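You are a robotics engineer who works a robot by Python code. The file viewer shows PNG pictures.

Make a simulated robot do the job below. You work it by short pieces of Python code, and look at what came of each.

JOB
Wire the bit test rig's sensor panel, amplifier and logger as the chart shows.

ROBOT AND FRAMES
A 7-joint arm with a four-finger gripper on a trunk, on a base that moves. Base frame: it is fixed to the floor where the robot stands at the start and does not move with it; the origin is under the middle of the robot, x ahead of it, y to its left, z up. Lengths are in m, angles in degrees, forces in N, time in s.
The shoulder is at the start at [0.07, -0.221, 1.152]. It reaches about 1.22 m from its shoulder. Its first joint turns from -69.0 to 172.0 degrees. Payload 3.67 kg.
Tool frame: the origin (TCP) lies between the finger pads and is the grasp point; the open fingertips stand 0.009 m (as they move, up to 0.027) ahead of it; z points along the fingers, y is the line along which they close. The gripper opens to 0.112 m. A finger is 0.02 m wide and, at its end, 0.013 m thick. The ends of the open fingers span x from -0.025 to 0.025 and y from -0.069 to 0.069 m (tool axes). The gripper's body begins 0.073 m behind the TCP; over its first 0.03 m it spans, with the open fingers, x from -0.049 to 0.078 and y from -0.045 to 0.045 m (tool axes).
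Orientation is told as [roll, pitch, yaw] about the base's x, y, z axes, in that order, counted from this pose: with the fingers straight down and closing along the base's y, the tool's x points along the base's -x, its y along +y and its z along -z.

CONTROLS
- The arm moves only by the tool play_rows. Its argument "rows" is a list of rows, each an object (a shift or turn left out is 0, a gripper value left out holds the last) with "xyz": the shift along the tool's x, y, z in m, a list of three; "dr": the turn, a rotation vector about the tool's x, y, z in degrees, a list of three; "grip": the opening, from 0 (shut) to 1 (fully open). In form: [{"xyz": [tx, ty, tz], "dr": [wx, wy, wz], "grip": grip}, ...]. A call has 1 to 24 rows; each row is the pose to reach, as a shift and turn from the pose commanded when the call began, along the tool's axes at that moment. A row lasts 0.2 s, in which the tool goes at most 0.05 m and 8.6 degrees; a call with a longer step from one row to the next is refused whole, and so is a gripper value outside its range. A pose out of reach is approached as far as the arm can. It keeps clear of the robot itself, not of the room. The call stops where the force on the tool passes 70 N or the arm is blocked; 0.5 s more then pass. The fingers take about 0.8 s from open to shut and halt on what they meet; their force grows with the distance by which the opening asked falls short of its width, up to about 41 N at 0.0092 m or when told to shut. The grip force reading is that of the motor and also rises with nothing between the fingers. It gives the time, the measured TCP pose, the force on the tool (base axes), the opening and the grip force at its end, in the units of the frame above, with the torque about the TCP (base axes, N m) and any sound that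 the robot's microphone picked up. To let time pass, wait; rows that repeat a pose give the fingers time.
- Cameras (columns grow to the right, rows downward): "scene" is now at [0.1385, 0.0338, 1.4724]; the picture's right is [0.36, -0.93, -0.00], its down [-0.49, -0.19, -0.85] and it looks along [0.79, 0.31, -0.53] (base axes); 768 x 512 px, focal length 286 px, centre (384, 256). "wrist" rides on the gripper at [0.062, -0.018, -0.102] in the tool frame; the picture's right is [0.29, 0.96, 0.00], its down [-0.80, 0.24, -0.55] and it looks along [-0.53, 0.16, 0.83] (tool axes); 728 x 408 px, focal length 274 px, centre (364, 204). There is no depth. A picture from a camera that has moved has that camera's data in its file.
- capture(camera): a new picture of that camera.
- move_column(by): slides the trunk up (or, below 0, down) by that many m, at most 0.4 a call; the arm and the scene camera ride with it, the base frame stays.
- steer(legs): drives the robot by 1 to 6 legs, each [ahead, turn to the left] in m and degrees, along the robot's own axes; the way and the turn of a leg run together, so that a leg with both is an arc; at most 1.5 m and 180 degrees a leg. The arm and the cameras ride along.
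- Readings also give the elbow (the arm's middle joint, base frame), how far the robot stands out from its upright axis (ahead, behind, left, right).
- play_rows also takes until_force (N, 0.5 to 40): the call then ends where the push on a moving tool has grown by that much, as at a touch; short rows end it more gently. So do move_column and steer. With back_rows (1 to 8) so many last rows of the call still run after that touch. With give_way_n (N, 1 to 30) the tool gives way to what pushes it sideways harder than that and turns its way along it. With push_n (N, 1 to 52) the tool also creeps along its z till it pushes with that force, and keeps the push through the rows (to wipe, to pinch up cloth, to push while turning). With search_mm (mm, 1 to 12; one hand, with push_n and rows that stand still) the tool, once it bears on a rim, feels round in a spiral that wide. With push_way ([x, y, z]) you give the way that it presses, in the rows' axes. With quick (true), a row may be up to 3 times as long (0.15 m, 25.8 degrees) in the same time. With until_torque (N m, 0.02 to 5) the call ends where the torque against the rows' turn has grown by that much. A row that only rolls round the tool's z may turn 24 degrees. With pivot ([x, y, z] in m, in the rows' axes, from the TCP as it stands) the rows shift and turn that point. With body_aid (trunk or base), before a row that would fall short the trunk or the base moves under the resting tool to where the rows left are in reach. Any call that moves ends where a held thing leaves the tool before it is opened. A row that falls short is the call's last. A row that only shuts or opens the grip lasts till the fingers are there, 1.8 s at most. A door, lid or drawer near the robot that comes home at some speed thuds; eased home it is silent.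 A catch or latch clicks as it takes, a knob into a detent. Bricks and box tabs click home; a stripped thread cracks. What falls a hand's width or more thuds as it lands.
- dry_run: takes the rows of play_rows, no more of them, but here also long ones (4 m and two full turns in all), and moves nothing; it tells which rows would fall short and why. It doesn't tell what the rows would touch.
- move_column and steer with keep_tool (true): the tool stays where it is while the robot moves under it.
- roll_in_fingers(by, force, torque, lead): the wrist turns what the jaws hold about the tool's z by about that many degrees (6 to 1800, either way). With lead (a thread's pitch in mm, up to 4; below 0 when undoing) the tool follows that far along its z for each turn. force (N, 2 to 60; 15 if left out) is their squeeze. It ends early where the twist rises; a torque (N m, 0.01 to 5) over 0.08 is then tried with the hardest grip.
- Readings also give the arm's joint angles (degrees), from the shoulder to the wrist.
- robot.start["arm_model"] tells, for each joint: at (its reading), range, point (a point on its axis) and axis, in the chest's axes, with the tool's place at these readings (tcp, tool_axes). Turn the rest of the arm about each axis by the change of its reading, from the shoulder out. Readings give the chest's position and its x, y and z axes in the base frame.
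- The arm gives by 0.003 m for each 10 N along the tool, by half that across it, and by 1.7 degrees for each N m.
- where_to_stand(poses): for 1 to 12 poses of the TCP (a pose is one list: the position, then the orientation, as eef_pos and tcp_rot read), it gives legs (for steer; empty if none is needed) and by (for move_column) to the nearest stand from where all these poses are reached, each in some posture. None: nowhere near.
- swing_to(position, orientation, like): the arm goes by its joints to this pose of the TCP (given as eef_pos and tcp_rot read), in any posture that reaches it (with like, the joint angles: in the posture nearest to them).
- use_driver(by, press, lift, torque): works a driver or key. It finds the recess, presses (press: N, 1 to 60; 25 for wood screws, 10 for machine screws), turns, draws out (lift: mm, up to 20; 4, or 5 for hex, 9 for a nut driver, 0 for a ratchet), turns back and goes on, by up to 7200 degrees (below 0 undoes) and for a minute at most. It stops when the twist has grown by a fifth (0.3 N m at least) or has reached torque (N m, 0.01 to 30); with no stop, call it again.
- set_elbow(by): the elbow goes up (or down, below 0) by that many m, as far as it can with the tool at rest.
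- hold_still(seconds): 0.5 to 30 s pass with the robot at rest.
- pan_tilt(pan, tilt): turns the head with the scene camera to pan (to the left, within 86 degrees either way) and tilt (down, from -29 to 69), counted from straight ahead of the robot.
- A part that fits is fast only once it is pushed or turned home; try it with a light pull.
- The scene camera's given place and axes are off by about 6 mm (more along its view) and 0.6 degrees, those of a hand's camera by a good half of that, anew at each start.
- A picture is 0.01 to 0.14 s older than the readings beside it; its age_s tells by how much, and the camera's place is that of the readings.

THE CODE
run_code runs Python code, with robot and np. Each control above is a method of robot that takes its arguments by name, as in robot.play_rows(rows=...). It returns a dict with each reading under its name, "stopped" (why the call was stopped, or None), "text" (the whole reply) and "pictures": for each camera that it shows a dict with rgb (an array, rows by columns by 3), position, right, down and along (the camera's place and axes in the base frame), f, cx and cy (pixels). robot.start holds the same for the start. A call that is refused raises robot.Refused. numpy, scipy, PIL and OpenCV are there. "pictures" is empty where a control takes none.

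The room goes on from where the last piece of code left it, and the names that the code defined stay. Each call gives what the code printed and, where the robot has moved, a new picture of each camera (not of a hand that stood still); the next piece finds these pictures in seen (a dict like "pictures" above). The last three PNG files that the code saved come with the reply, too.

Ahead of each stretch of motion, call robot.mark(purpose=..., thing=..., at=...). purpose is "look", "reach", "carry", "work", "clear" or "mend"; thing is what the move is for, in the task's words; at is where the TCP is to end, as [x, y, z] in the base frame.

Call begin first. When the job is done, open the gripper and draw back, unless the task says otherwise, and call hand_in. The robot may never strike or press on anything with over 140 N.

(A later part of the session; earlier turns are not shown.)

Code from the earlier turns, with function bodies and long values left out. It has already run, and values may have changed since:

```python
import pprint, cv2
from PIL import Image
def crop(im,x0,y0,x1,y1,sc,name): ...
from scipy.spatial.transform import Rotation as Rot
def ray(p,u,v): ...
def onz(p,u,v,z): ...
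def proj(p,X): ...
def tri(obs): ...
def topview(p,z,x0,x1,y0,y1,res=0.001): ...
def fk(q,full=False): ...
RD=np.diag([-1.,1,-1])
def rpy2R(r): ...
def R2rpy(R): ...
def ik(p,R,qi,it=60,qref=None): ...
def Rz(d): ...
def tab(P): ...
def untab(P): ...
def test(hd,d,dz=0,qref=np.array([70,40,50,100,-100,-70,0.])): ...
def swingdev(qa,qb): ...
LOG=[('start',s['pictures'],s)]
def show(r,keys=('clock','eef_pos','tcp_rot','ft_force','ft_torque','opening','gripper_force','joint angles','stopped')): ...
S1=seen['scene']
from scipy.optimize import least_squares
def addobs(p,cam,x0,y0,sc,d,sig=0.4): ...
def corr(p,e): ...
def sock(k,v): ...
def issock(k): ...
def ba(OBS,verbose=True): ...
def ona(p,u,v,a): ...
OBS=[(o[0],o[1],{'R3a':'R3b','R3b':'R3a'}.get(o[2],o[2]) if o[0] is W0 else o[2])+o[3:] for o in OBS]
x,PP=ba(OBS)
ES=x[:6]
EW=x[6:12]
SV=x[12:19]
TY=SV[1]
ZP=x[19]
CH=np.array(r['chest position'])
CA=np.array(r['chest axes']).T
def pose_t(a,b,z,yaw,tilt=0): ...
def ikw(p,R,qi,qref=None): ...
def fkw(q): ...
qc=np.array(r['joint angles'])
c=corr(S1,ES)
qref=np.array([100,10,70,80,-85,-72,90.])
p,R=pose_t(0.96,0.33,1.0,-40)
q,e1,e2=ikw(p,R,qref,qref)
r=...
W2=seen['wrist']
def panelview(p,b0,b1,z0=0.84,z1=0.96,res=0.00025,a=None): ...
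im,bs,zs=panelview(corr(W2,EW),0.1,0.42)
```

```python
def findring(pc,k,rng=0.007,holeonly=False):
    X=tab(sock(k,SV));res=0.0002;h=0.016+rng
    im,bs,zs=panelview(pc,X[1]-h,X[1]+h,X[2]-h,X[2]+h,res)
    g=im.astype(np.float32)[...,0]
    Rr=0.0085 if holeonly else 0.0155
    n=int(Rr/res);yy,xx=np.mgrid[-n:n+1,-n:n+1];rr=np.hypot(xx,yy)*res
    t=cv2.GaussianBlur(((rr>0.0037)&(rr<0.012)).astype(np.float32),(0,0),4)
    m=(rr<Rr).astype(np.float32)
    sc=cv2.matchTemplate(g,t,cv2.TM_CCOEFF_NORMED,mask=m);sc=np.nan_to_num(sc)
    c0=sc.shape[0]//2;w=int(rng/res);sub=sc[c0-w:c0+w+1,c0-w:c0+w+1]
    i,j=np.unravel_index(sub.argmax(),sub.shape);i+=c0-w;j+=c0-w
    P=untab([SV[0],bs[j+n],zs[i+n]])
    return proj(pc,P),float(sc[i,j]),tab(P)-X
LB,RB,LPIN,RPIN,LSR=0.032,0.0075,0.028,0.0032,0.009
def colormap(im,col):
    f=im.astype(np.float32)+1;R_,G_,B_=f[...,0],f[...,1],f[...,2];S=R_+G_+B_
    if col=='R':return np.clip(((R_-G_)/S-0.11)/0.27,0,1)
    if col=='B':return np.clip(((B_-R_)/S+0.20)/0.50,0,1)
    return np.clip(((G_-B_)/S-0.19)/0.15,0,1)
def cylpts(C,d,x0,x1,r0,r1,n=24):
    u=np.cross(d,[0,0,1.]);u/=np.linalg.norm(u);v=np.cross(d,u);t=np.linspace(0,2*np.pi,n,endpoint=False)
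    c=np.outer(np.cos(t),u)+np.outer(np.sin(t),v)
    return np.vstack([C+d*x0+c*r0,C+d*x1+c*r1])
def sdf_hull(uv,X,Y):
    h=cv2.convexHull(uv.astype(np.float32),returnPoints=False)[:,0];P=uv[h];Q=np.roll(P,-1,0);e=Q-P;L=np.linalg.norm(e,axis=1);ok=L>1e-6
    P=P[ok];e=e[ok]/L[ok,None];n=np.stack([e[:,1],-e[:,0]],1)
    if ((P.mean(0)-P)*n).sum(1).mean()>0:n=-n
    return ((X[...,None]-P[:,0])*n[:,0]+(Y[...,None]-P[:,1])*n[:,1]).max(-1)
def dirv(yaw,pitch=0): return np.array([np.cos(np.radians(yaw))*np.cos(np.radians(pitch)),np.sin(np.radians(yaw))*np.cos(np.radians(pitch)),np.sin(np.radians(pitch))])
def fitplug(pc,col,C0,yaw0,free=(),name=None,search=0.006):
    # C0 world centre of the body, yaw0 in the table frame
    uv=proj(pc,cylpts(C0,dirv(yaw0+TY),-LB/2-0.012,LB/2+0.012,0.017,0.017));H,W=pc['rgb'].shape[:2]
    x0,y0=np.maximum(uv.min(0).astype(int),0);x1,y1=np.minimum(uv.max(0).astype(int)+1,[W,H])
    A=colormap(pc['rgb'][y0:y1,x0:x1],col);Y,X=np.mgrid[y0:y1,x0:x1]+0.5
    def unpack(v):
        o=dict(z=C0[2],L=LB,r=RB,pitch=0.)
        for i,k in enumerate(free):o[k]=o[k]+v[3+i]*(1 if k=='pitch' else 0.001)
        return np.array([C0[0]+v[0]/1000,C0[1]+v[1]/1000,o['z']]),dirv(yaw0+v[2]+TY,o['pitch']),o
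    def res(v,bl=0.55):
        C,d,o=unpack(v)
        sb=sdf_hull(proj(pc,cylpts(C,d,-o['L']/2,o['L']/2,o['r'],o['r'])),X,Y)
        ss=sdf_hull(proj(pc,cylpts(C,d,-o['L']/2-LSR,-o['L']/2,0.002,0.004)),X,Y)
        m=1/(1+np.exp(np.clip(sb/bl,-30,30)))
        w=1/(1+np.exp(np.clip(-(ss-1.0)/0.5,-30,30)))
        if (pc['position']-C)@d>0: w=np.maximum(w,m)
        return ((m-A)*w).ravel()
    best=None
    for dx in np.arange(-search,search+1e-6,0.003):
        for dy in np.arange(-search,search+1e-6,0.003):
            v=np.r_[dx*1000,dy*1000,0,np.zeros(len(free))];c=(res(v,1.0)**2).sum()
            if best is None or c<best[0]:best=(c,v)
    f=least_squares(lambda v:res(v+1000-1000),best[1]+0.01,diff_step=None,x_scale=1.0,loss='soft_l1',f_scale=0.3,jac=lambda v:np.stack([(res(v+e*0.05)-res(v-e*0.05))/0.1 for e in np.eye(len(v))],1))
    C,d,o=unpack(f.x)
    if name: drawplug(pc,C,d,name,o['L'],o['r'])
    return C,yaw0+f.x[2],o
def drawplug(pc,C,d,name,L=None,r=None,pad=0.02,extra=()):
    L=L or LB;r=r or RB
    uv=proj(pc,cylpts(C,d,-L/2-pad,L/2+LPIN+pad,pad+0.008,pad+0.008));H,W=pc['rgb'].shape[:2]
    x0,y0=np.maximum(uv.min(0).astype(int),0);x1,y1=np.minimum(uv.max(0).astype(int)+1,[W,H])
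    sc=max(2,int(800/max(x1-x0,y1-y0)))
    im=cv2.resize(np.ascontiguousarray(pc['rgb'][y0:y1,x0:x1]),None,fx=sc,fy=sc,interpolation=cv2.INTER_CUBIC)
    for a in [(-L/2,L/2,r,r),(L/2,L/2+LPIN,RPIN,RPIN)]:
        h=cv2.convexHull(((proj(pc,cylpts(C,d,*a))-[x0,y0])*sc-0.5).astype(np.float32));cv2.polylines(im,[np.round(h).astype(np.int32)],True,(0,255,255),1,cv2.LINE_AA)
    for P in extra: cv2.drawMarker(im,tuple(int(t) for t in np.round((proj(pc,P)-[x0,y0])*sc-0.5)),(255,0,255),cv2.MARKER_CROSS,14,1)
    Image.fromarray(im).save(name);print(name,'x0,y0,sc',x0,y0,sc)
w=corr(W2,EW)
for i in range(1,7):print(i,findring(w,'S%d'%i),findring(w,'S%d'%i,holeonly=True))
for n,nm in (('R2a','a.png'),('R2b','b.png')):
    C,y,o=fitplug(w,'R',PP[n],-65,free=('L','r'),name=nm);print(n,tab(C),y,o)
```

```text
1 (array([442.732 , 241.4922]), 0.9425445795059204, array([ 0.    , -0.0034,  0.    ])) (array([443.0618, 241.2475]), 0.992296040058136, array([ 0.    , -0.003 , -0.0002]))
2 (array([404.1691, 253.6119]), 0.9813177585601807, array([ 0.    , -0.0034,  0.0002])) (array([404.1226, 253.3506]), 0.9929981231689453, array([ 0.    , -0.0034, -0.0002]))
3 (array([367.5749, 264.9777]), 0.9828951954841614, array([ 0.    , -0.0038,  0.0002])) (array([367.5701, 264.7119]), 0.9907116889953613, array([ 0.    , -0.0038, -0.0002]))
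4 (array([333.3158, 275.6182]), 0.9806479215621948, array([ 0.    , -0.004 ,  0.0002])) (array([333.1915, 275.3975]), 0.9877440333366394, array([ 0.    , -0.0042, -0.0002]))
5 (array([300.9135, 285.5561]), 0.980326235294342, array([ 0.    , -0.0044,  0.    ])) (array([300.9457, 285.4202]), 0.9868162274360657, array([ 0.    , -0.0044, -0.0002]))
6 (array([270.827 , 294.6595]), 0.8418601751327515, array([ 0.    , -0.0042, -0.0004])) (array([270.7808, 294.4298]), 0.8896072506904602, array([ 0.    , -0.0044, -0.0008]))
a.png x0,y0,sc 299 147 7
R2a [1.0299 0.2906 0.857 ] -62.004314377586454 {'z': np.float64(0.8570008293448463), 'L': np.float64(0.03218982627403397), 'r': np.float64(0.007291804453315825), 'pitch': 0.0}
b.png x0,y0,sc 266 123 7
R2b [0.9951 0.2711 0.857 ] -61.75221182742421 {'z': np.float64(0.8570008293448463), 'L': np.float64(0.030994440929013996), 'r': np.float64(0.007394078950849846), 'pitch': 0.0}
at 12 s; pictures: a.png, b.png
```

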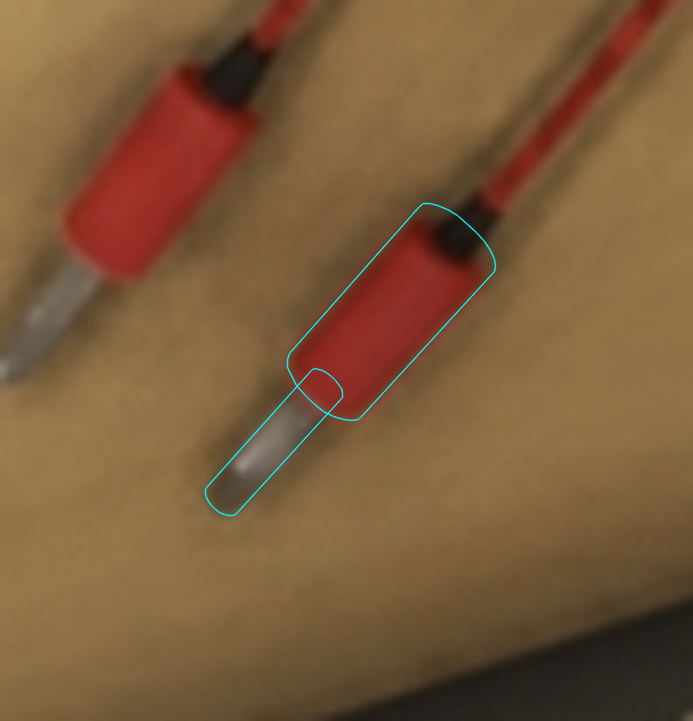

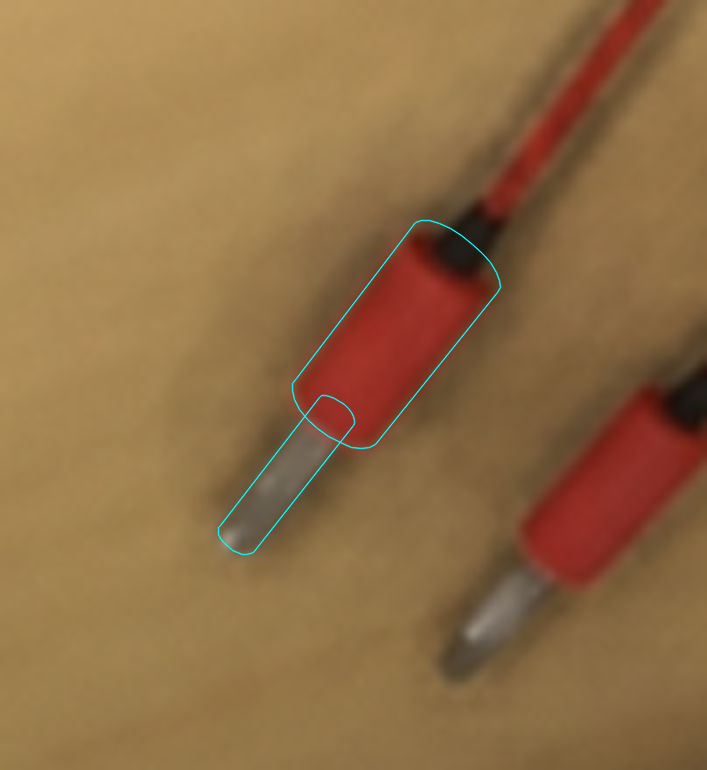

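```python
for i in range(1,6):
    uv,sc_,_=findring(w,'S%d'%i,holeonly=(i==1));OBS.append((W2,'w','S%d'%i,uv[0],uv[1],0.2))
LB=0.031
for n in ('R2a','R2b'):
    C,y,o=fitplug(w,'R',PP[n],-62);uv=proj(w,C);OBS.append((W2,'w',n,uv[0],uv[1],0.5))
def ba(OBS,verbose=True,x_init=None):
    names=sorted({o[2] for o in OBS if not issock(o[2])})
    pics=[];
    for o in OBS:
        if not any(o[0] is q for q in pics):pics.append(o[0])
    pid={id(q):i for i,q in enumerate(pics)}
    x0=np.r_[ES,EW,SV,ZP]
    for n in names:
        o=[o for o in OBS if o[2]==n][-1];x0=np.r_[x0,onz(corr(o[0],ES if o[1]=='s' else EW),o[3],o[4],ZP)[:2]]
    n0=len(x0);x0=np.r_[x0,np.zeros(6*len(pics))]
    grp=[[o for o in OBS if o[0] is q] for q in pics]
    def res(x):
        r=[x[0:3]/[4,4,6],x[3:6]/0.6,x[6:9]/[2,2,3],x[9:12]/0.3,(x[n0:].reshape(-1,6)/[.5,.5,.5,.06,.06,.06]).ravel()]
        Rt=Rz(x[13])
        for j,g in enumerate(grp):
            pc=corr(g[0][0],(x[0:6] if g[0][1]=='s' else x[6:12])+x[n0+6*j:n0+6*j+6]);X=[]
            for o in g:
                k=o[2]
                if issock(k):X.append(Rt@[x[12],x[16+'SAL'.index(k[0])]-(int(k[1])-3.5)*x[15],x[14]])
                else:i=names.index(k);X.append([x[20+2*i],x[21+2*i],x[19]])
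            r.append(((proj(pc,np.array(X))-[o[3:5] for o in g])/np.array([[o[5]] for o in g])).ravel())
        return np.concatenate(r)
    xs=np.ones(len(x0));xs[12:n0]=0.001;xs[13]=0.1
    f=least_squares(res,x0,x_scale=xs,loss='soft_l1',f_scale=2,max_nfev=15)
    sd=np.sqrt(np.diag(np.linalg.inv(f.jac.T@f.jac)))
    if verbose:
        print('scene',f.x[:6],sd[:6]);print('wrist',f.x[6:12],sd[6:12]);print('sock',f.x[12:20],sd[12:20]);print('rms',np.sqrt(np.mean(f.fun[12:]**2)),np.abs(f.fun[12:]).max())
    return f.x,{n:np.r_[f.x[20+2*i:22+2*i],f.x[19]] for i,n in enumerate(names)}
def reba(verbose=True):
    global ES,EW,SV,TY,ZP,PP,XBA
    x,PP=ba(OBS,verbose);ES=x[:6];EW=x[6:12];SV=x[12:19];TY=SV[1];ZP=x[19];XBA=x
reba()
CMD=[p.copy(),R.copy()];GRIP=1.0;RL=[]
def yaw_t(R): return (np.degrees(np.arctan2(-R[1,0],-R[0,0]))-TY+180)%360-180
def cur():
    return np.r_[tab(CMD[0]),yaw_t(CMD[1]),GRIP]
def curve(keys,rad=0.03,v=0.04,wv=8.0,ease=(2.5,3.0),start=None):
    # keys: [a,b,z,yaw,grip]; corners are rounded; gives one key per row
    K=[cur() if start is None else np.array(start,float)]+[np.array(k,float) for k in keys]
    K[0][3]+=360*np.round((K[1][3]-K[0][3])/360)
    rads=rad if hasattr(rad,'__len__') else [rad]*len(K)
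    D=[K[0]]
    for i in range(1,len(K)-1):
        l0=np.linalg.norm((K[i]-K[i-1])[:3])+1e-9;l1=np.linalg.norm((K[i+1]-K[i])[:3])+1e-9
        f0=min(rads[i-1]/l0,1.0 if i==1 else 0.5);f1=min(rads[i-1]/l1,1.0 if i==len(K)-2 else 0.5)
        A=K[i]+(K[i-1]-K[i])*f0;B=K[i]+(K[i+1]-K[i])*f1
        for t in np.linspace(0,1,20):D.append((1-t)**2*A+2*t*(1-t)*K[i]+t*t*B)
    D.append(K[-1]);D=np.array(D);d=np.diff(D,axis=0)
    ds=np.maximum(np.maximum(np.linalg.norm(d[:,:3],axis=1)/v,np.abs(d[:,3])/wv),np.abs(d[:,4])/0.25)+1e-9
    S=np.r_[0,np.cumsum(ds)];T=S[-1]
    for n in range(1,200):
        t=np.arange(n)+0.5;sp=np.minimum(1,np.minimum(t/ease[0] if ease[0] else 1,(n-t)/ease[1] if ease[1] else 1))*np.ones(n)
        if sp.sum()>=T:break
    u=np.cumsum(sp)/sp.sum()*T
    return [np.array([np.interp(x,S,D[:,j]) for j in range(5)]) for x in u]
def mkrows(ks):
    rows=[]
    for k in ks:
        p,R=pose_t(*k[:4])
        rows.append({'xyz':[float(x) for x in CMD[1].T@(p-CMD[0])],'dr':[float(x) for x in np.degrees(Rot.from_matrix(CMD[1].T@R).as_rotvec())],'grip':float(np.clip(k[4],0,1))})
    return rows
def state(r):
    P=np.array(r['eef_pos']);Rm=rpy2R(r['tcp_rot'])
    print('t',r['clock'],'tcp',tab(P),'yaw %.1f'%yaw_t(Rm),'tilt',np.round(tab(Rm[:,2])[:2]*57.3,1),'err mm',np.round(tab(P-CMD[0])*1000,1),'F',np.round(tab(r['ft_force']),1),'T',np.round(tab(r['ft_torque']),2),'open',r['opening'],'gf',r['gripper_force'],'q',r['joint angles'],'elb',np.round(tab(r['elbow']),2),'stopped',r['stopped'])
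    known=('clock','eef_pos','tcp_rot','ft_force:','ft_torque','opening','gripper_force','joint angles','elbow','trunk travel','robot x','stands out','chest','head pan')
    for l in r['text'].split('\n'):
        if not l.startswith(known):print('   >',l)
def play(ks,quiet=False,**kw):
    global GRIP,r
    chunks=[ks] if len(ks)<=24 else [list(c) for c in np.array_split(np.array(ks),int(np.ceil(len(ks)/24)))]
    for c in chunks:
        r=robot.play_rows(rows=mkrows(c),**kw);RL.append({k:v for k,v in r.items() if k!='pictures'})
        CMD[0],CMD[1]=pose_t(*c[-1][:4]);GRIP=float(c[-1][4])
        if not quiet or r['stopped']:state(r)
        if r['stopped'] or 'push_n' in kw or np.linalg.norm(np.array(r['eef_pos'])-CMD[0])>0.004:
            CMD[0]=np.array(r['eef_pos']);print('   (commanded pose reset to the reading)');break
    return r
def W(wd): return wd/0.112
OFF=0.025+0.0055-LB/2
def grasp_xy(C,yaw): return (tab(C)-dirv(yaw)*OFF)[:2]
w=corr(W2,EW)
C,y,o=fitplug(w,'R',PP['R2a'],-62);print(tab(C),y)
g=grasp_xy(C,y)
ks=curve([[g[0],g[1],0.945,y,W(0.036)],[g[0],g[1],0.912,y,W(0.034)]],rad=0.03,v=0.03)
print(np.array(ks))
robot.mark(purpose='reach',thing='red lead, first plug',at=list(untab([g[0],g[1],0.878])))
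r=play(ks)
```

```text
scene [-1.3763 -3.1544  2.4453 -0.5078  1.1166  0.3239] [2.4136 3.0622 2.3877 0.177  0.1549 0.1374]
wrist [ 1.8158 -3.2636 -3.0815  0.0245 -0.0277  0.3281] [1.495  1.9113 2.504  0.1337 0.1189 0.1274]
sock [ 1.1015 22.8565  0.8897  0.0422  0.2526 -0.0475 -0.3486  0.8578] [0.0017 0.1982 0.003  0.0002 0.0034 0.0036 0.0043 0.0029]
rms 0.40409818729549374 1.2543748474024596
[1.0283 0.2903 0.8578] -62.226920134358586
[[  0.964    0.3277   0.9966 -41.4209   0.9577]
 [  0.9755   0.3229   0.9863 -45.5674   0.8309]
 [  0.9945   0.3149   0.9692 -52.4783   0.6196]
 [  1.0119   0.3076   0.9502 -58.7796   0.4251]
 [  1.0199   0.3042   0.9298 -61.709    0.3283]
 [  1.0213   0.3036   0.9165 -62.2168   0.3063]
 [  1.0214   0.3036   0.912  -62.2269   0.3036]]
t 14.1 tcp [1.0228 0.3033 0.9109] yaw -62.4 tilt [-0.1 -0.3] err mm [ 1.5 -0.3 -1.1] F [ 0.3 -0.5 -0.7] T [-0.    0.02  0.01] open 0.034 gf 0.1 q [108.0, 16.5, 65.0, 97.1, -74.2, -69.3, 149.3] elb [ 0.96 -0.14  1.3 ] stopped None
   > joints allow a turn about the tool's z of: [60.0, -320.0]
at 14 s; pictures: scene, wrist
```

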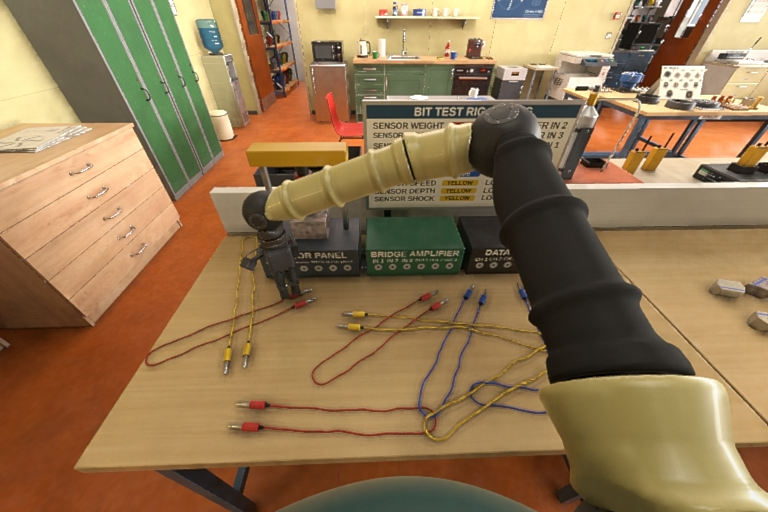

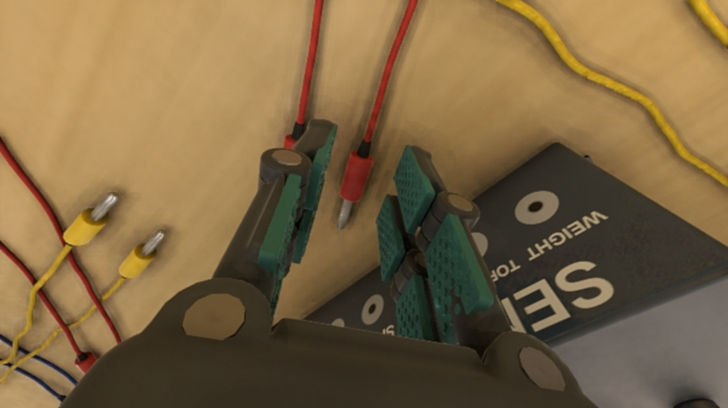

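```python
W3=seen['wrist'];S3=seen['scene'];LOG.append(('hover2',dict(seen),r))
crop(S3['rgb'],350,90,610,220,5,'a.png')
crop(W3['rgb'],250,100,490,340,5,'b.png')
w=corr(W3,EW)
for k in ('S1','S5'):
    uv,sc_,d=findring(w,k,holeonly=(k!='S1'));print(k,uv,sc_,d)
    if sc_>0.9:OBS.append((W3,'w',k,uv[0],uv[1],0.2))
C,y,o=fitplug(w,'R',PP['R2a'],-62,free=('L','r'),name='c.png');print(tab(C),y,o)
print(W3['position'],r['eef_pos'],rpy2R(r['tcp_rot']).T@(W3['position']-r['eef_pos']),W3['age_s'])
```

```text
S1 [535.6635 207.0986] 0.9484856128692627 [ 0.     -0.0002  0.0006]
S5 [330.6349 340.6875] 0.4820879101753235 [ 0.     -0.0058  0.0052]
c.png x0,y0,sc 298 105 4
[1.0281 0.2898 0.8578] -61.604214677474424 {'z': np.float64(0.8577721879108278), 'L': np.float64(0.03027363385927059), 'r': np.float64(0.007549255266646768), 'pitch': 0.0}
[0.7635 0.7    1.0145] [0.8247, 0.6768, 0.9109] [ 0.0616 -0.0214 -0.1037] 0.015
at 14 s; pictures: a.png, b.png, c.png
```

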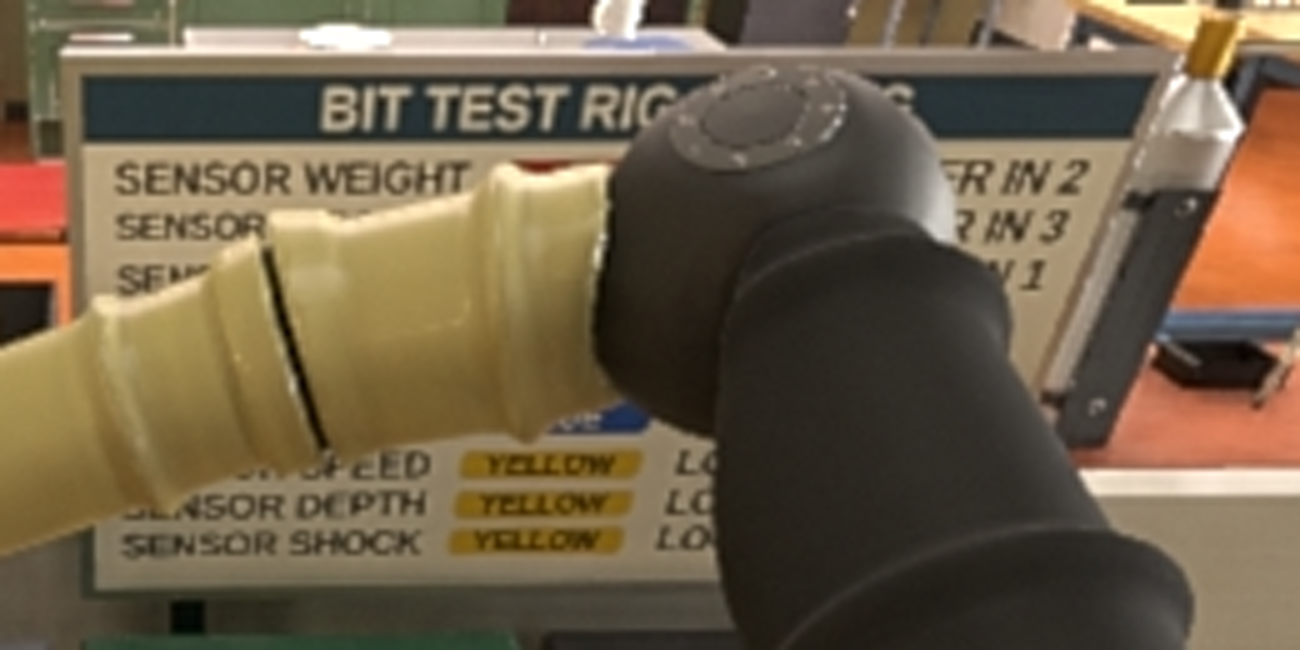

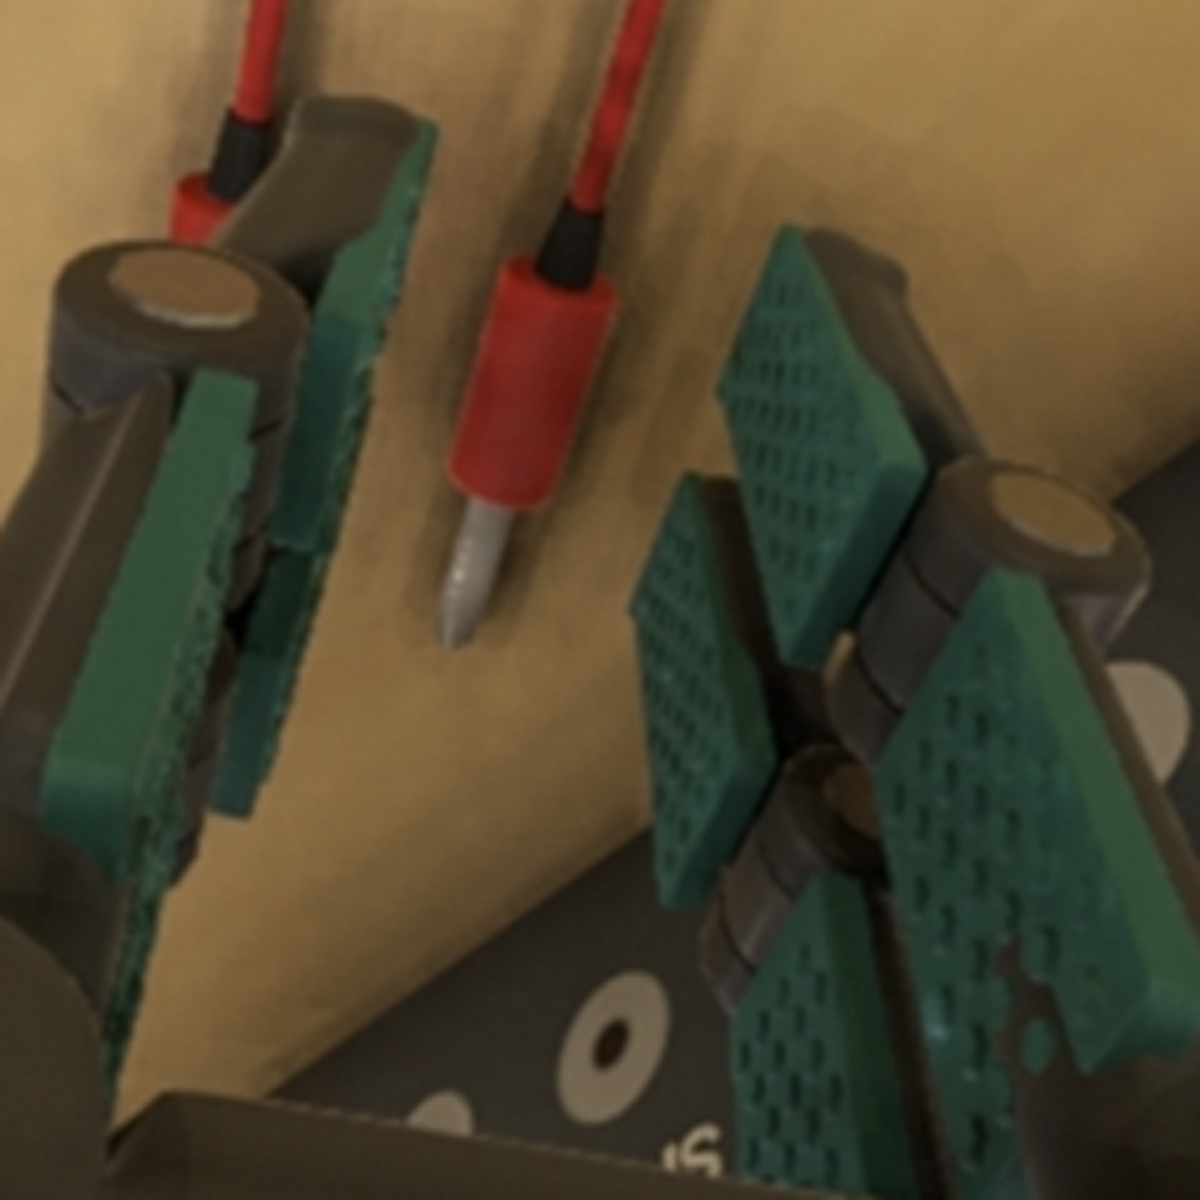

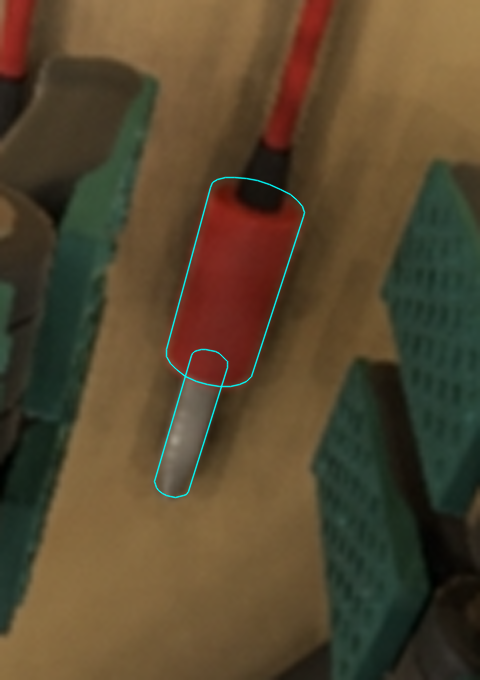

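```python
CR=np.array([[0.29,0.96,0],[-0.80,0.24,-0.55],[-0.53,0.16,0.83]]).T
for i in range(3):
    c=robot.capture(camera='wrist');pw=c['pictures']['wrist']
    print(c.get('clock'),c.get('eef_pos'),c.get('tcp_rot'),pw['position'],pw['along'],pw['age_s'])
print(c['text'])
for nm,pics,rr in LOG:
    pw=pics['wrist'];Rm=rpy2R(rr['tcp_rot']);print(nm,Rm.T@(pw['position']-rr['eef_pos']),Rm.T@pw['right'],Rm.T@pw['along'])
print(CMD[1].T@(W3['position']-CMD[0]),CMD[1].T@W3['right'],CMD[1].T@W3['along'])
```

```text
None None None [0.7635 0.7    1.0145] [ 0.5119 -0.2156 -0.8316] 0.015
None None None [0.7635 0.7    1.0145] [ 0.5119 -0.2156 -0.8316] 0.015
None None None [0.7635 0.7    1.0145] [ 0.5119 -0.2156 -0.8316] 0.015
taken
start [ 0.0628 -0.0178 -0.1037] [ 0.2887  0.9574 -0.0021] [-0.5281  0.161   0.8338]
stand [ 0.0624 -0.0176 -0.1014] [ 0.2879  0.9576 -0.0007] [-0.5292  0.1597  0.8333]
hover1 [ 0.0615 -0.0191 -0.1021] [0.289  0.9574 0.0013] [-0.529   0.1585  0.8337]
hover2 [ 0.0616 -0.0214 -0.1037] [ 0.2893  0.9573 -0.0026] [-0.5292  0.1622  0.8329]
[ 0.0611 -0.0197 -0.1025] [0.2871 0.958  0.0018] [-0.5325  0.158   0.8316]
at 14 s; pictures: none, as the robot has not moved
```

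```python
al=np.array([-0.5298,0.1586,0.8332]);al/=np.linalg.norm(al);ri=np.array([0.287,0.9579,0.]);ri-=al*(ri@al);ri/=np.linalg.norm(ri);dn=np.cross(al,ri)
CT0=dict(position=np.array([0.062,-0.018,-0.102]),right=ri,down=dn,along=al,f=273.8,cx=364.,cy=204.)
def camtool(pw=None):
    c=corr(CT0,EW)
    if pw is not None:c['rgb']=pw['rgb']
    return c
def tcp_from_cam(pw):
    Rc=np.stack([pw['right'],pw['down'],pw['along']],1);U,_,Vt=np.linalg.svd(Rc);Rc=U@Vt
    R=Rc@np.stack([ri,dn,al],1).T
    return pw['position']-R@CT0['position'],R
def camat(pw,p,R):
    c=camtool(pw)
    return dict(c,position=p+R@c['position'],right=R@c['right'],down=R@c['down'],along=R@c['along'])
ct=camtool()
def onax(p,u,v,ax,val):
    o,d=ray(p,u,v);return o+d*(val-o[ax])/d[ax]
for (X,Y),xx in [((787,227),0.025),((718,390),0.005),((686,475),-0.005),((630,608),-0.025),((438,125),0.025),((922,470),0.025),((790,668),0.005),((775,755),-0.005),((668,907),-0.025)]:
    print(xx,onax(ct,250+X/5,100+Y/5,1,0.017 if X>500 else -0.017),onax(ct,250+X/5,100+Y/5,0,xx))
print('open')
for (X,Y),xx in [((1165,730),0.025),((1080,860),0.005),((1040,925),-0.005),((974,1027),-0.025),((153,447),0.025),((146,622),0.005),((140,703),-0.005),((135,842),-0.025)]:
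    print(xx,onax(ct,200+X/4,Y/4,1,0.056 if X>500 else -0.056),onax(ct,200+X/4,Y/4,0,xx))
pp,RR=tcp_from_cam(W3);print(tab(pp),tab(CMD[0]),yaw_t(RR),yaw_t(CMD[1]))
```

```text
0.025 [0.0251 0.017  0.0235] [0.025  0.0171 0.0239]
0.005 [0.0058 0.017  0.0249] [0.005  0.0174 0.0265]
-0.005 [-0.0047  0.017   0.0241] [-0.005   0.0171  0.0247]
-0.025 [-0.0245  0.017   0.0253] [-0.025   0.0172  0.026 ]
0.025 [ 0.1574 -0.017  -0.3789] [ 0.025  -0.0178  0.0245]
0.025 [ 0.0295  0.017  -0.0284] [ 0.025   0.0211 -0.0195]
0.005 [ 0.0084  0.017  -0.0236] [ 0.005   0.019  -0.0191]
-0.005 [ 0.0037  0.017  -0.0282] [-0.005   0.0217 -0.018 ]
-0.025 [-0.02    0.017  -0.0229] [-0.025   0.019  -0.0183]
open
0.025 [0.0246 0.056  0.0072] [0.025  0.0553 0.0062]
0.005 [0.005  0.056  0.0078] [0.005  0.056  0.0078]
-0.005 [-0.0057  0.056   0.0077] [-0.005   0.0553  0.0066]
-0.025 [-0.0251  0.056   0.0081] [-0.025   0.0559  0.008 ]
0.025 [ 0.0253 -0.056   0.0059] [ 0.025  -0.0563  0.0066]
0.005 [ 0.0062 -0.056   0.0059] [ 0.005  -0.0568  0.0082]
-0.005 [-0.0034 -0.056   0.0051] [-0.005  -0.0569  0.0076]
-0.025 [-0.0229 -0.056   0.0052] [-0.025  -0.0569  0.0076]
[1.0204 0.3017 0.9127] [1.0214 0.3036 0.912 ] -62.216965126018096 -62.22692013435859
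at 14 s; pictures: none, as the robot has not moved
```

```python
def fused(pw,rr,wc=2.0):
    pc,Rc=tcp_from_cam(pw);pe=np.array(rr['eef_pos']);Re=rpy2R(rr['tcp_rot'])
    p=(wc*CMD[0]+pc+pe)/(wc+2);R=Rot.from_matrix(np.array([CMD[1],Rc,Re])).mean([wc/2,1,1]).as_matrix()
    Rc0=R@np.stack([ri,dn,al],1)
    return dict(pw,position=p+R@CT0['position'],right=Rc0[:,0],down=Rc0[:,1],along=Rc0[:,2],tcp=p,R=R)
W3f=fused(W3,r)
OBS=[o for o in OBS if o[0] is not W3]
w=corr(W3f,EW)
for k in ('S1','S4'):
    uv,sc_,d=findring(w,k);print(k,uv,sc_,d)
    if sc_>0.9:OBS.append((W3f,'w',k,uv[0],uv[1],0.2))
LB=0.0305
C,y,o=fitplug(w,'R',PP['R2a'],-62);uv=proj(w,C);OBS.append((W3f,'w','R2a',uv[0],uv[1],0.5))
reba()
w=corr(W3f,EW);C,y,o=fitplug(w,'R',PP['R2a'],-62)
C=C+CMD[0]-W3f['tcp'];OFF=0.025+0.0055-LB/2;g=grasp_xy(C,y);print(tab(C),y,g,cur())
c0=cur();ks=[]
zs=[0.909,0.904,0.899,0.894,0.889,0.885,0.883]+list(np.arange(0.8818,0.8715,-0.0012))
for i,z in enumerate(zs):
    t=min(1,(i+1)/4);ks.append(np.r_[c0[:2]+(g-c0[:2])*t,z,c0[3]+(y-c0[3])*t,W(0.030)])
r=play(ks,until_force=2.5)
```

```text
S1 [535.4631 207.0995] 0.9386969804763794 [0.     0.001  0.0008]
S4 [372.205  309.1186] 0.9580015540122986 [0.     0.001  0.0004]
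scene [-1.5697 -3.42    2.8733 -0.4819  1.0804  0.3103] [2.3606 3.0486 2.3168 0.1758 0.1495 0.1307]
wrist [ 2.2059 -3.0555 -2.7262 -0.0385 -0.0079  0.2831] [1.2629 1.7718 2.4084 0.1148 0.1185 0.1197]
sock [ 1.1022 22.8655  0.8901  0.0421  0.2532 -0.0469 -0.3479  0.8578] [0.0015 0.1841 0.0028 0.0002 0.0032 0.0034 0.0041 0.0028]
rms 0.41120847503493374 1.2627424941634047
[1.0294 0.292  0.8579] -61.60777535041811 [1.0221 0.3054] [  1.0214   0.3034   0.912  -62.236    0.3036]
t 17.2 tcp [1.0226 0.3065 0.8776] yaw -61.9 tilt [-0.  -0.1] err mm [0.5 1.1 5.4] F [-0.7 -1.   2.1] T [ 0.04 -0.04 -0.03] open 0.03 gf 0.0 q [105.9, 15.5, 63.6, 96.4, -76.0, -67.3, 149.4] elb [ 0.97 -0.14  1.28] stopped stopped in row 13: the force on the tool changed by as much as was asked; the commanded pose now lies on the row's line, as far along as the tool got
   > joints allow a turn about the tool's z of: [60.0, -320.0]
   > stopped in row 13: the force on the tool changed by as much as was asked; the commanded pose now lies on the row's line, as far along as the tool got
   (commanded pose reset to the reading)
at 17 s; pictures: scene, wrist
```

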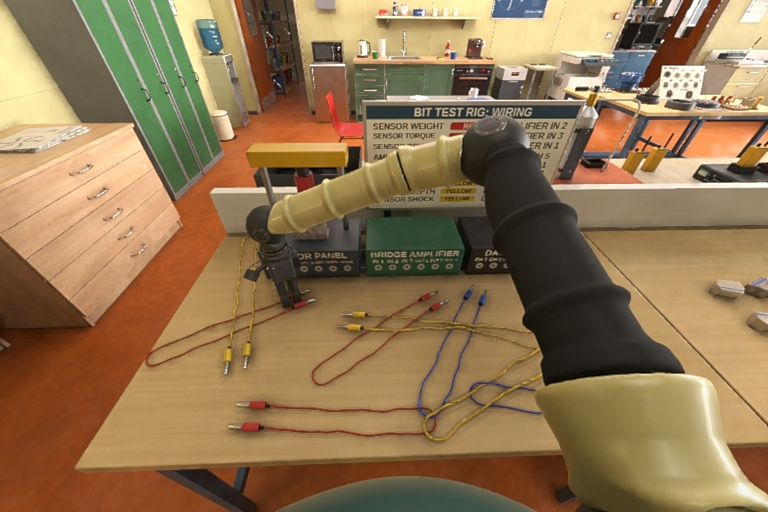

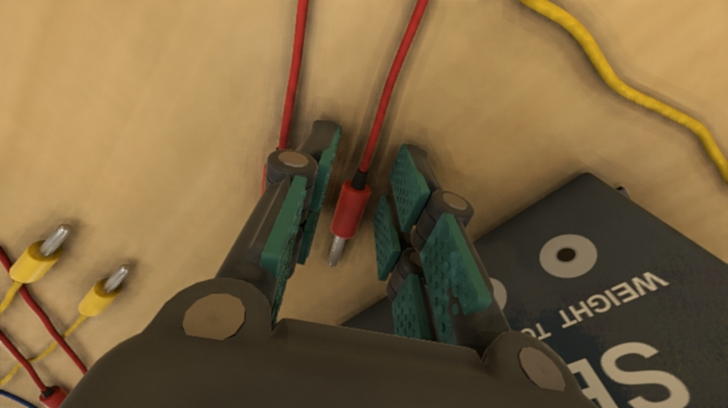

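```python
W4=seen['wrist'];LOG.append(('touch',dict(seen),r))
print(tab(tcp_from_cam(W4)[0]))
CMD[0]=untab([g[0],g[1],0.8772])
W4f=fused(W4,r);w=corr(W4f,EW)
print(findring(w,'S1'))
C,y,o=fitplug(w,'R',PP['R2a'],-62,free=('z',),name='a.png');print(tab(C),y,o,W4f['R'].T@(C-W4f['tcp']))
C,y,o=fitplug(w,'R',PP['R2a'],-62,free=('pitch','L'));print(tab(C),y,o,W4f['R'].T@(C-W4f['tcp']))
crop(W4['rgb'],280,130,440,290,7,'b.png')
```

```text
[1.0197 0.3043 0.877 ]
(array([566.1335, 255.1215]), 0.9287950396537781, array([ 0.    , -0.0006, -0.0006]))
a.png x0,y0,sc 280 122 3
[1.0281 0.2925 0.8596] -61.98633862977606 {'z': np.float64(0.8595686874057775), 'L': 0.0305, 'r': 0.0075, 'pitch': 0.0} [-0.0144 -0.0004  0.0177]
[1.029  0.2913 0.8578] -62.879954975532655 {'z': np.float64(0.8578315633125889), 'L': np.float64(0.029276225764840645), 'r': 0.0075, 'pitch': np.float64(5.669570856253756)} [-0.0159 -0.0001  0.0194]
at 17 s; pictures: a.png, b.png
```

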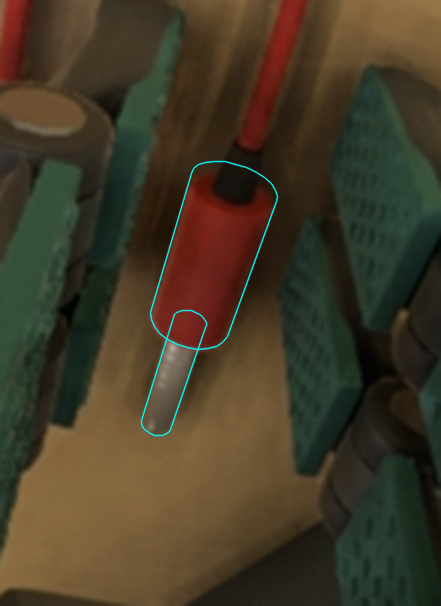

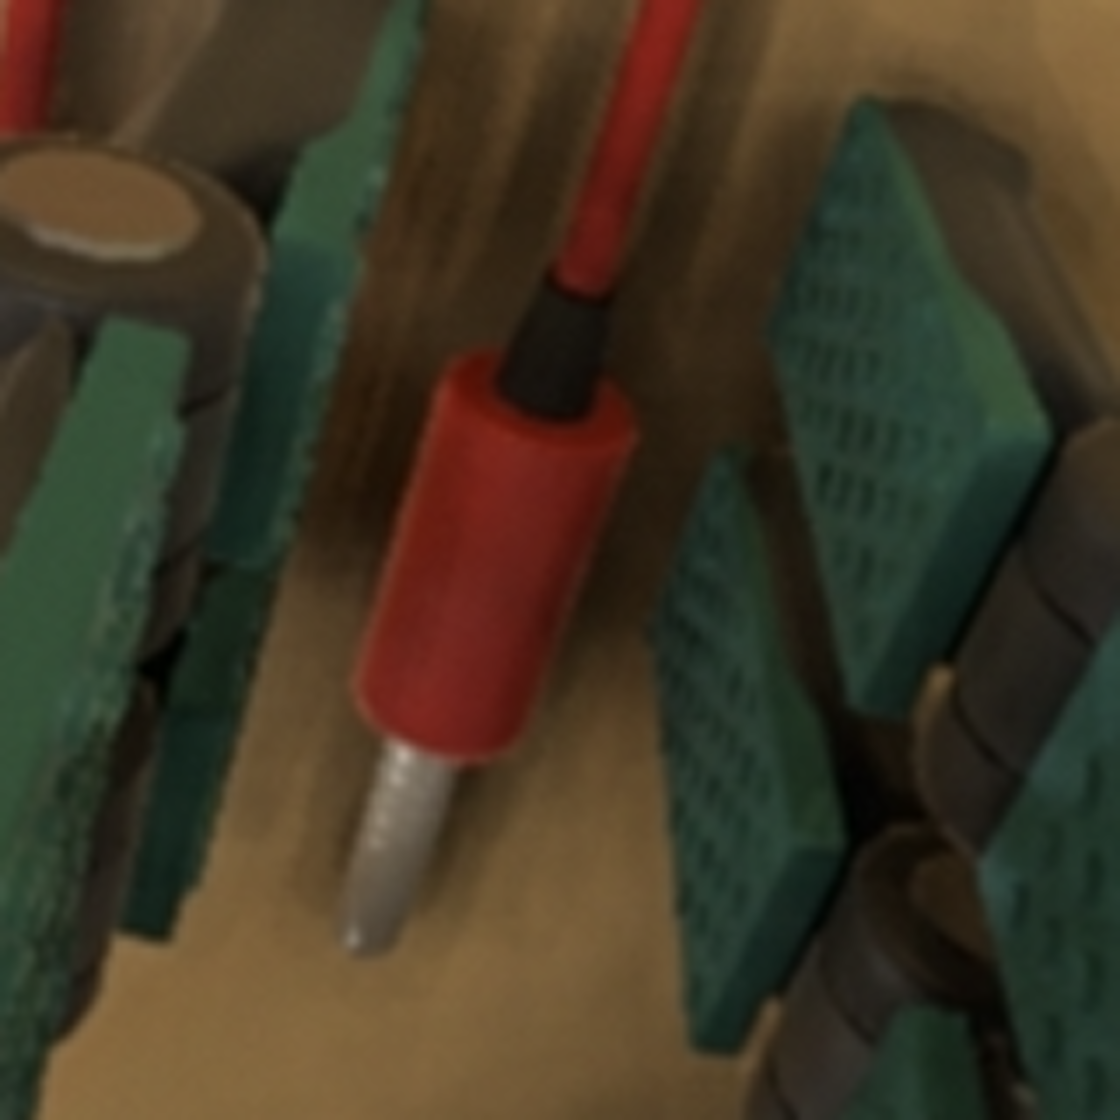

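```python
ct=camtool(W4)
for nm,(X,Y) in dict(sr=(583,280),rear=(538,397),rl=(438,388),rr=(638,425),front=(443,708),fl=(355,690),fr=(527,728),tip=(366,945),pl=(378,790),pr=(447,805)).items():
    print(nm,onax(ct,280+X/7,130+Y/7,2,0.019))
f=W4['rgb'].astype(float)+1;S_=f.sum(2)
m=((f[...,0]-f[...,1])/S_)[130:290,280:440]
Image.fromarray(cv2.resize(np.clip(m*400,0,255).astype(np.uint8),None,fx=6,fy=6,interpolation=cv2.INTER_NEAREST)).save('a.png')
print(np.round(m[80,45:95],2));print(np.round(m[45:70,69],2))
m=((f[...,1]-f[...,2])/S_);print(np.round(m[262,0:70],2))
```

```text
sr [0.0083 0.0001 0.019 ]
rear [-0.0018 -0.0004  0.019 ]
rl [-0.0031 -0.0076  0.019 ]
rr [-0.002   0.0073  0.019 ]
front [-0.0321  0.      0.019 ]
fl [-0.0323 -0.0073  0.019 ]
fr [-0.0322  0.0072  0.019 ]
tip [-0.0604  0.      0.019 ]
pl [-0.0422 -0.0031  0.019 ]
pr [-0.0422  0.0029  0.019 ]
[0.12 0.12 0.13 0.12 0.14 0.13 0.13 0.14 0.2  0.23 0.24 0.31 0.4  0.44 0.47 0.46 0.48 0.47 0.48 0.47 0.43 0.44 0.44 0.43 0.44 0.43 0.43 0.44 0.42
 0.43 0.43 0.43 0.43 0.45 0.47 0.46 0.43 0.36 0.29 0.28 0.23 0.16 0.14 0.13 0.13 0.13 0.12 0.13 0.11 0.1 ]
[0.12 0.11 0.11 0.16 0.25 0.39 0.51 0.53 0.49 0.5  0.52 0.51 0.54 0.56 0.55 0.49 0.47 0.47 0.46 0.46 0.46 0.46 0.46 0.47 0.46]
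[0.07 0.07 0.07 0.06 0.05 0.04 0.05 0.06 0.07 0.12 0.15 0.15 0.15 0.19 0.2  0.17 0.17 0.19 0.22 0.23 0.24 0.24 0.25 0.24 0.25 0.25 0.25 0.26 0.26
 0.26 0.26 0.26 0.26 0.26 0.26 0.26 0.26 0.27 0.27 0.27 0.27 0.26 0.25 0.24 0.23 0.23 0.24 0.24 0.24 0.25 0.26 0.26 0.25 0.23 0.21 0.2  0.18 0.15
 0.13 0.12 0.13 0.13 0.12 0.12 0.12 0.12 0.12 0.12 0.12 0.12]
at 17 s; pictures: a.png
```

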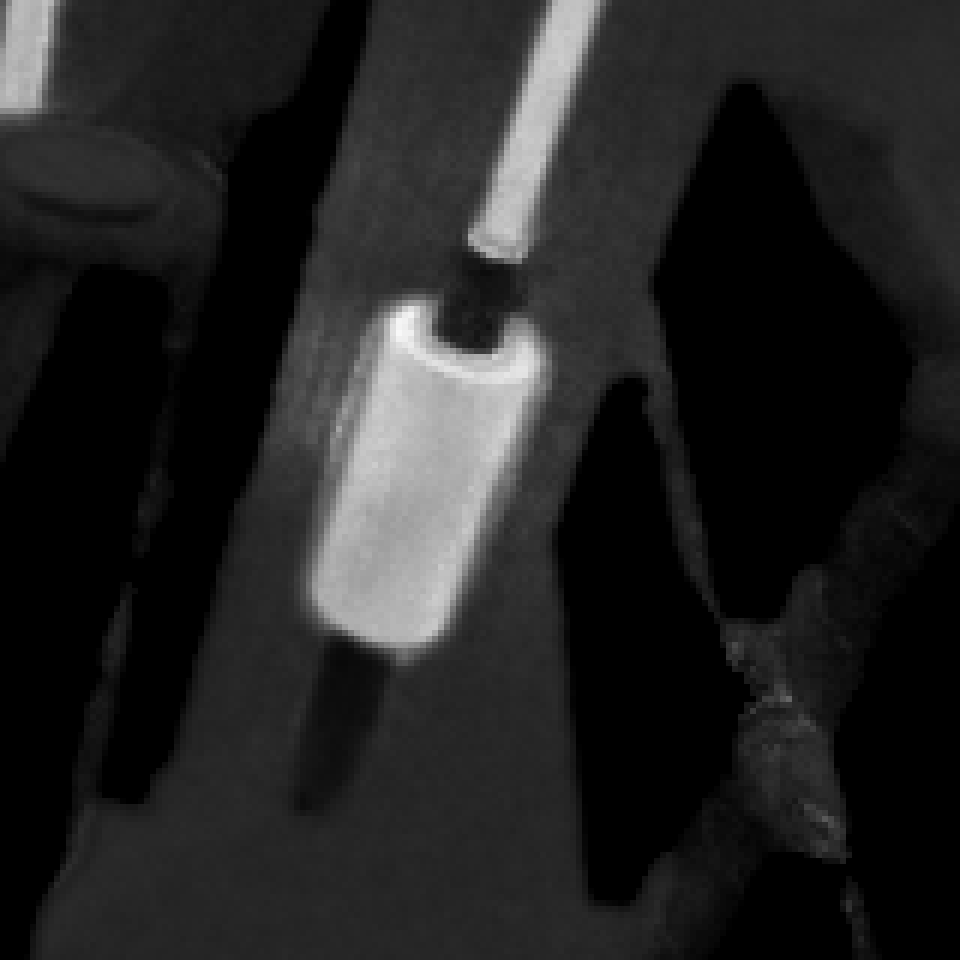

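```python
LB,RB,LPIN,RPIN,LSR=0.030,0.0073,0.028,0.003,0.010
def colormap(im,col):
    f=im.astype(np.float32)+1;R_,G_,B_=f[...,0],f[...,1],f[...,2];S=R_+G_+B_
    if col=='R':return np.clip(((R_-G_)/S-0.19)/0.22,0,1)
    if col=='B':return np.clip(((B_-R_)/S+0.15)/0.45,0,1)
    return np.clip(((G_-B_)/S-0.20)/0.11,0,1)
C,y,o=fitplug(w,'R',PP['R2a'],-62,free=('z',));print(tab(C),y,o,W4f['R'].T@(C-W4f['tcp']))
uv,sc_,d=findring(w,'S1');OBS.append((W4f,'w','S1',uv[0],uv[1],0.25))
ZG=0.879;c0=cur()
k1=np.r_[c0[:2],ZG,c0[3],W(0.030)];k2=k1.copy();k2[4]=0
robot.mark(purpose='reach',thing='red lead, first plug',at=list(untab(k1[:3])))
r=play([k1,k2])
X=tab(sock('S1',SV));tgt=[SV[0]-0.070,X[1],X[2]+0.021,0,0]
ks=curve([[c0[0],c0[1],0.912,c0[3]+8,0],tgt],rad=0.025,v=0.03)
print(np.array(ks))
robot.mark(purpose='carry',thing='red plug to SENSOR WEIGHT',at=list(untab([SV[0]-0.032,tgt[1],tgt[2]])))
r=play(ks)
```

```text
[1.0297 0.2905 0.8566] -61.959056621103024 {'z': np.float64(0.8566158964417524), 'L': 0.03, 'r': 0.0073, 'pitch': 0.0} [-0.0169  0.0001  0.0206]
t 17.8 tcp [1.0226 0.3046 0.8797] yaw -61.9 tilt [-0.1 -0.2] err mm [ 0.5 -0.8  0.7] F [ 0.6 -0.1  0.4] T [-0.01  0.03  0.03] open 0.0148 gf 40.6 q [106.0, 15.6, 63.6, 96.3, -75.9, -67.4, 149.2] elb [ 0.97 -0.14  1.28] stopped None
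   > joints allow a turn about the tool's z of: [60.0, -320.0]
[[  1.0221   0.3054   0.8846 -60.254    0.    ]
 [  1.0224   0.3067   0.8972 -55.8449   0.    ]
 [  1.0234   0.312    0.906  -48.3989   0.    ]
 [  1.0246   0.3184   0.9099 -40.9529   0.    ]
 [  1.0259   0.3254   0.9114 -33.507    0.    ]
 [  1.0273   0.3327   0.9115 -26.061    0.    ]
 [  1.0287   0.3401   0.9114 -18.615    0.    ]
 [  1.0301   0.3475   0.9113 -11.169    0.    ]
 [  1.0312   0.3537   0.9112  -4.964    0.    ]
 [  1.0319   0.3574   0.9111  -1.241    0.    ]
 [  1.0322   0.3586   0.9111   0.       0.    ]]
t 20.5 tcp [1.0328 0.3581 0.9122] yaw -0.1 tilt [-0.1 -0.1] err mm [ 0.7 -0.5  1.1] F [ 1.2  1.1 -0.3] T [ 0.03  0.03 -0.03] open 0.0148 gf 40.7 q [103.4, 11.8, 70.3, 89.5, -76.2, -73.9, 86.5] elb [ 0.97 -0.1   1.26] stopped None
   > joints allow a turn about the tool's z of: [90.0, -260.0]
at 20 s; pictures: scene, wrist
```

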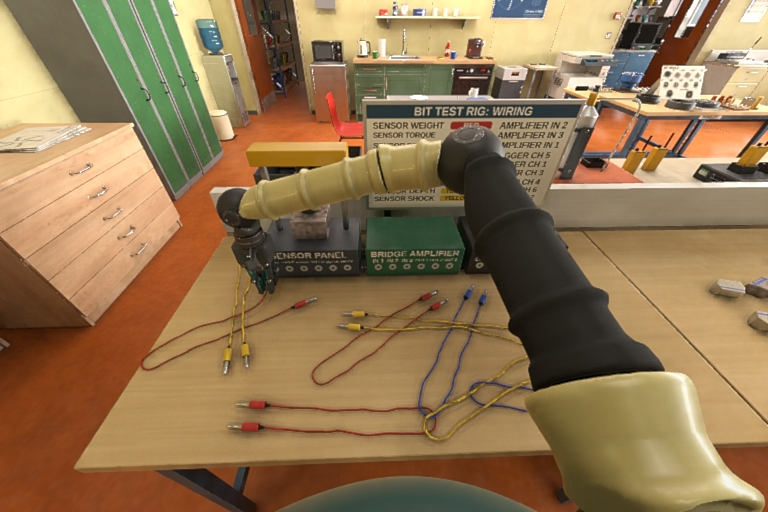

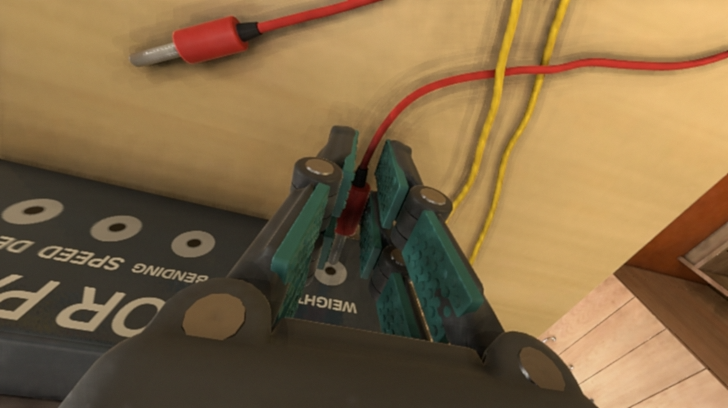

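```python
W5=seen['wrist'];S5=seen['scene'];W5f=fused(W5,r);LOG.append(('pre1',dict(seen),r));w=corr(W5f,EW)
for k in ('S1','S3','S4','S5'):
    uv,sc_,d=findring(w,k,holeonly=(k=='S1'));print(k,uv,sc_,d)
    if sc_>0.9 and k!='S1':OBS.append((W5f,'w',k,uv[0],uv[1],0.25))
reba();w=corr(W5f,EW)
crop(W5['rgb'],295,165,395,295,8,'a.png')
crop(S5['rgb'],440,90,610,220,7,'b.png')
ct=camtool(W5)
print('tip expected',(proj(ct,np.array([-0.0600,0,0.0205]))-[295,165])*8,'hole',(proj(w,sock('S1',SV))-[295,165])*8, W5f['R'].T@(sock('S1',SV)-W5f['tcp']))
```

```text
S1 [330.9987 271.3805] 0.7540258765220642 [ 0.      0.0008 -0.0006]
S3 [194.145  243.3956] 0.9573094844818115 [ 0.      0.0002 -0.001 ]
S4 [117.1723 227.6563] 0.9552295207977295 [ 0.     -0.0002 -0.0012]
S5 [ 34.4712 210.743 ] 0.9288496375083923 [ 0.     -0.0002 -0.0014]
scene [-0.9972 -3.0727  2.7828 -0.4947  1.0704  0.3137] [2.2934 2.9917 2.1816 0.1729 0.145  0.12  ]
wrist [ 2.0628 -3.0562 -2.901   0.0319 -0.0439  0.2402] [0.7433 1.6087 2.3358 0.0838 0.0809 0.1098]
sock [ 1.1018 22.8566  0.8896  0.0422  0.2531 -0.0471 -0.3481  0.8576] [0.001  0.1624 0.0028 0.0001 0.0029 0.0031 0.0036 0.0028]
rms 0.4251647340212824 1.251624830191389
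tip expected [303.9911 784.0711] hole [279.247  849.3029] [-0.0695 -0.0001  0.0221]
at 20 s; pictures: a.png, b.png
```

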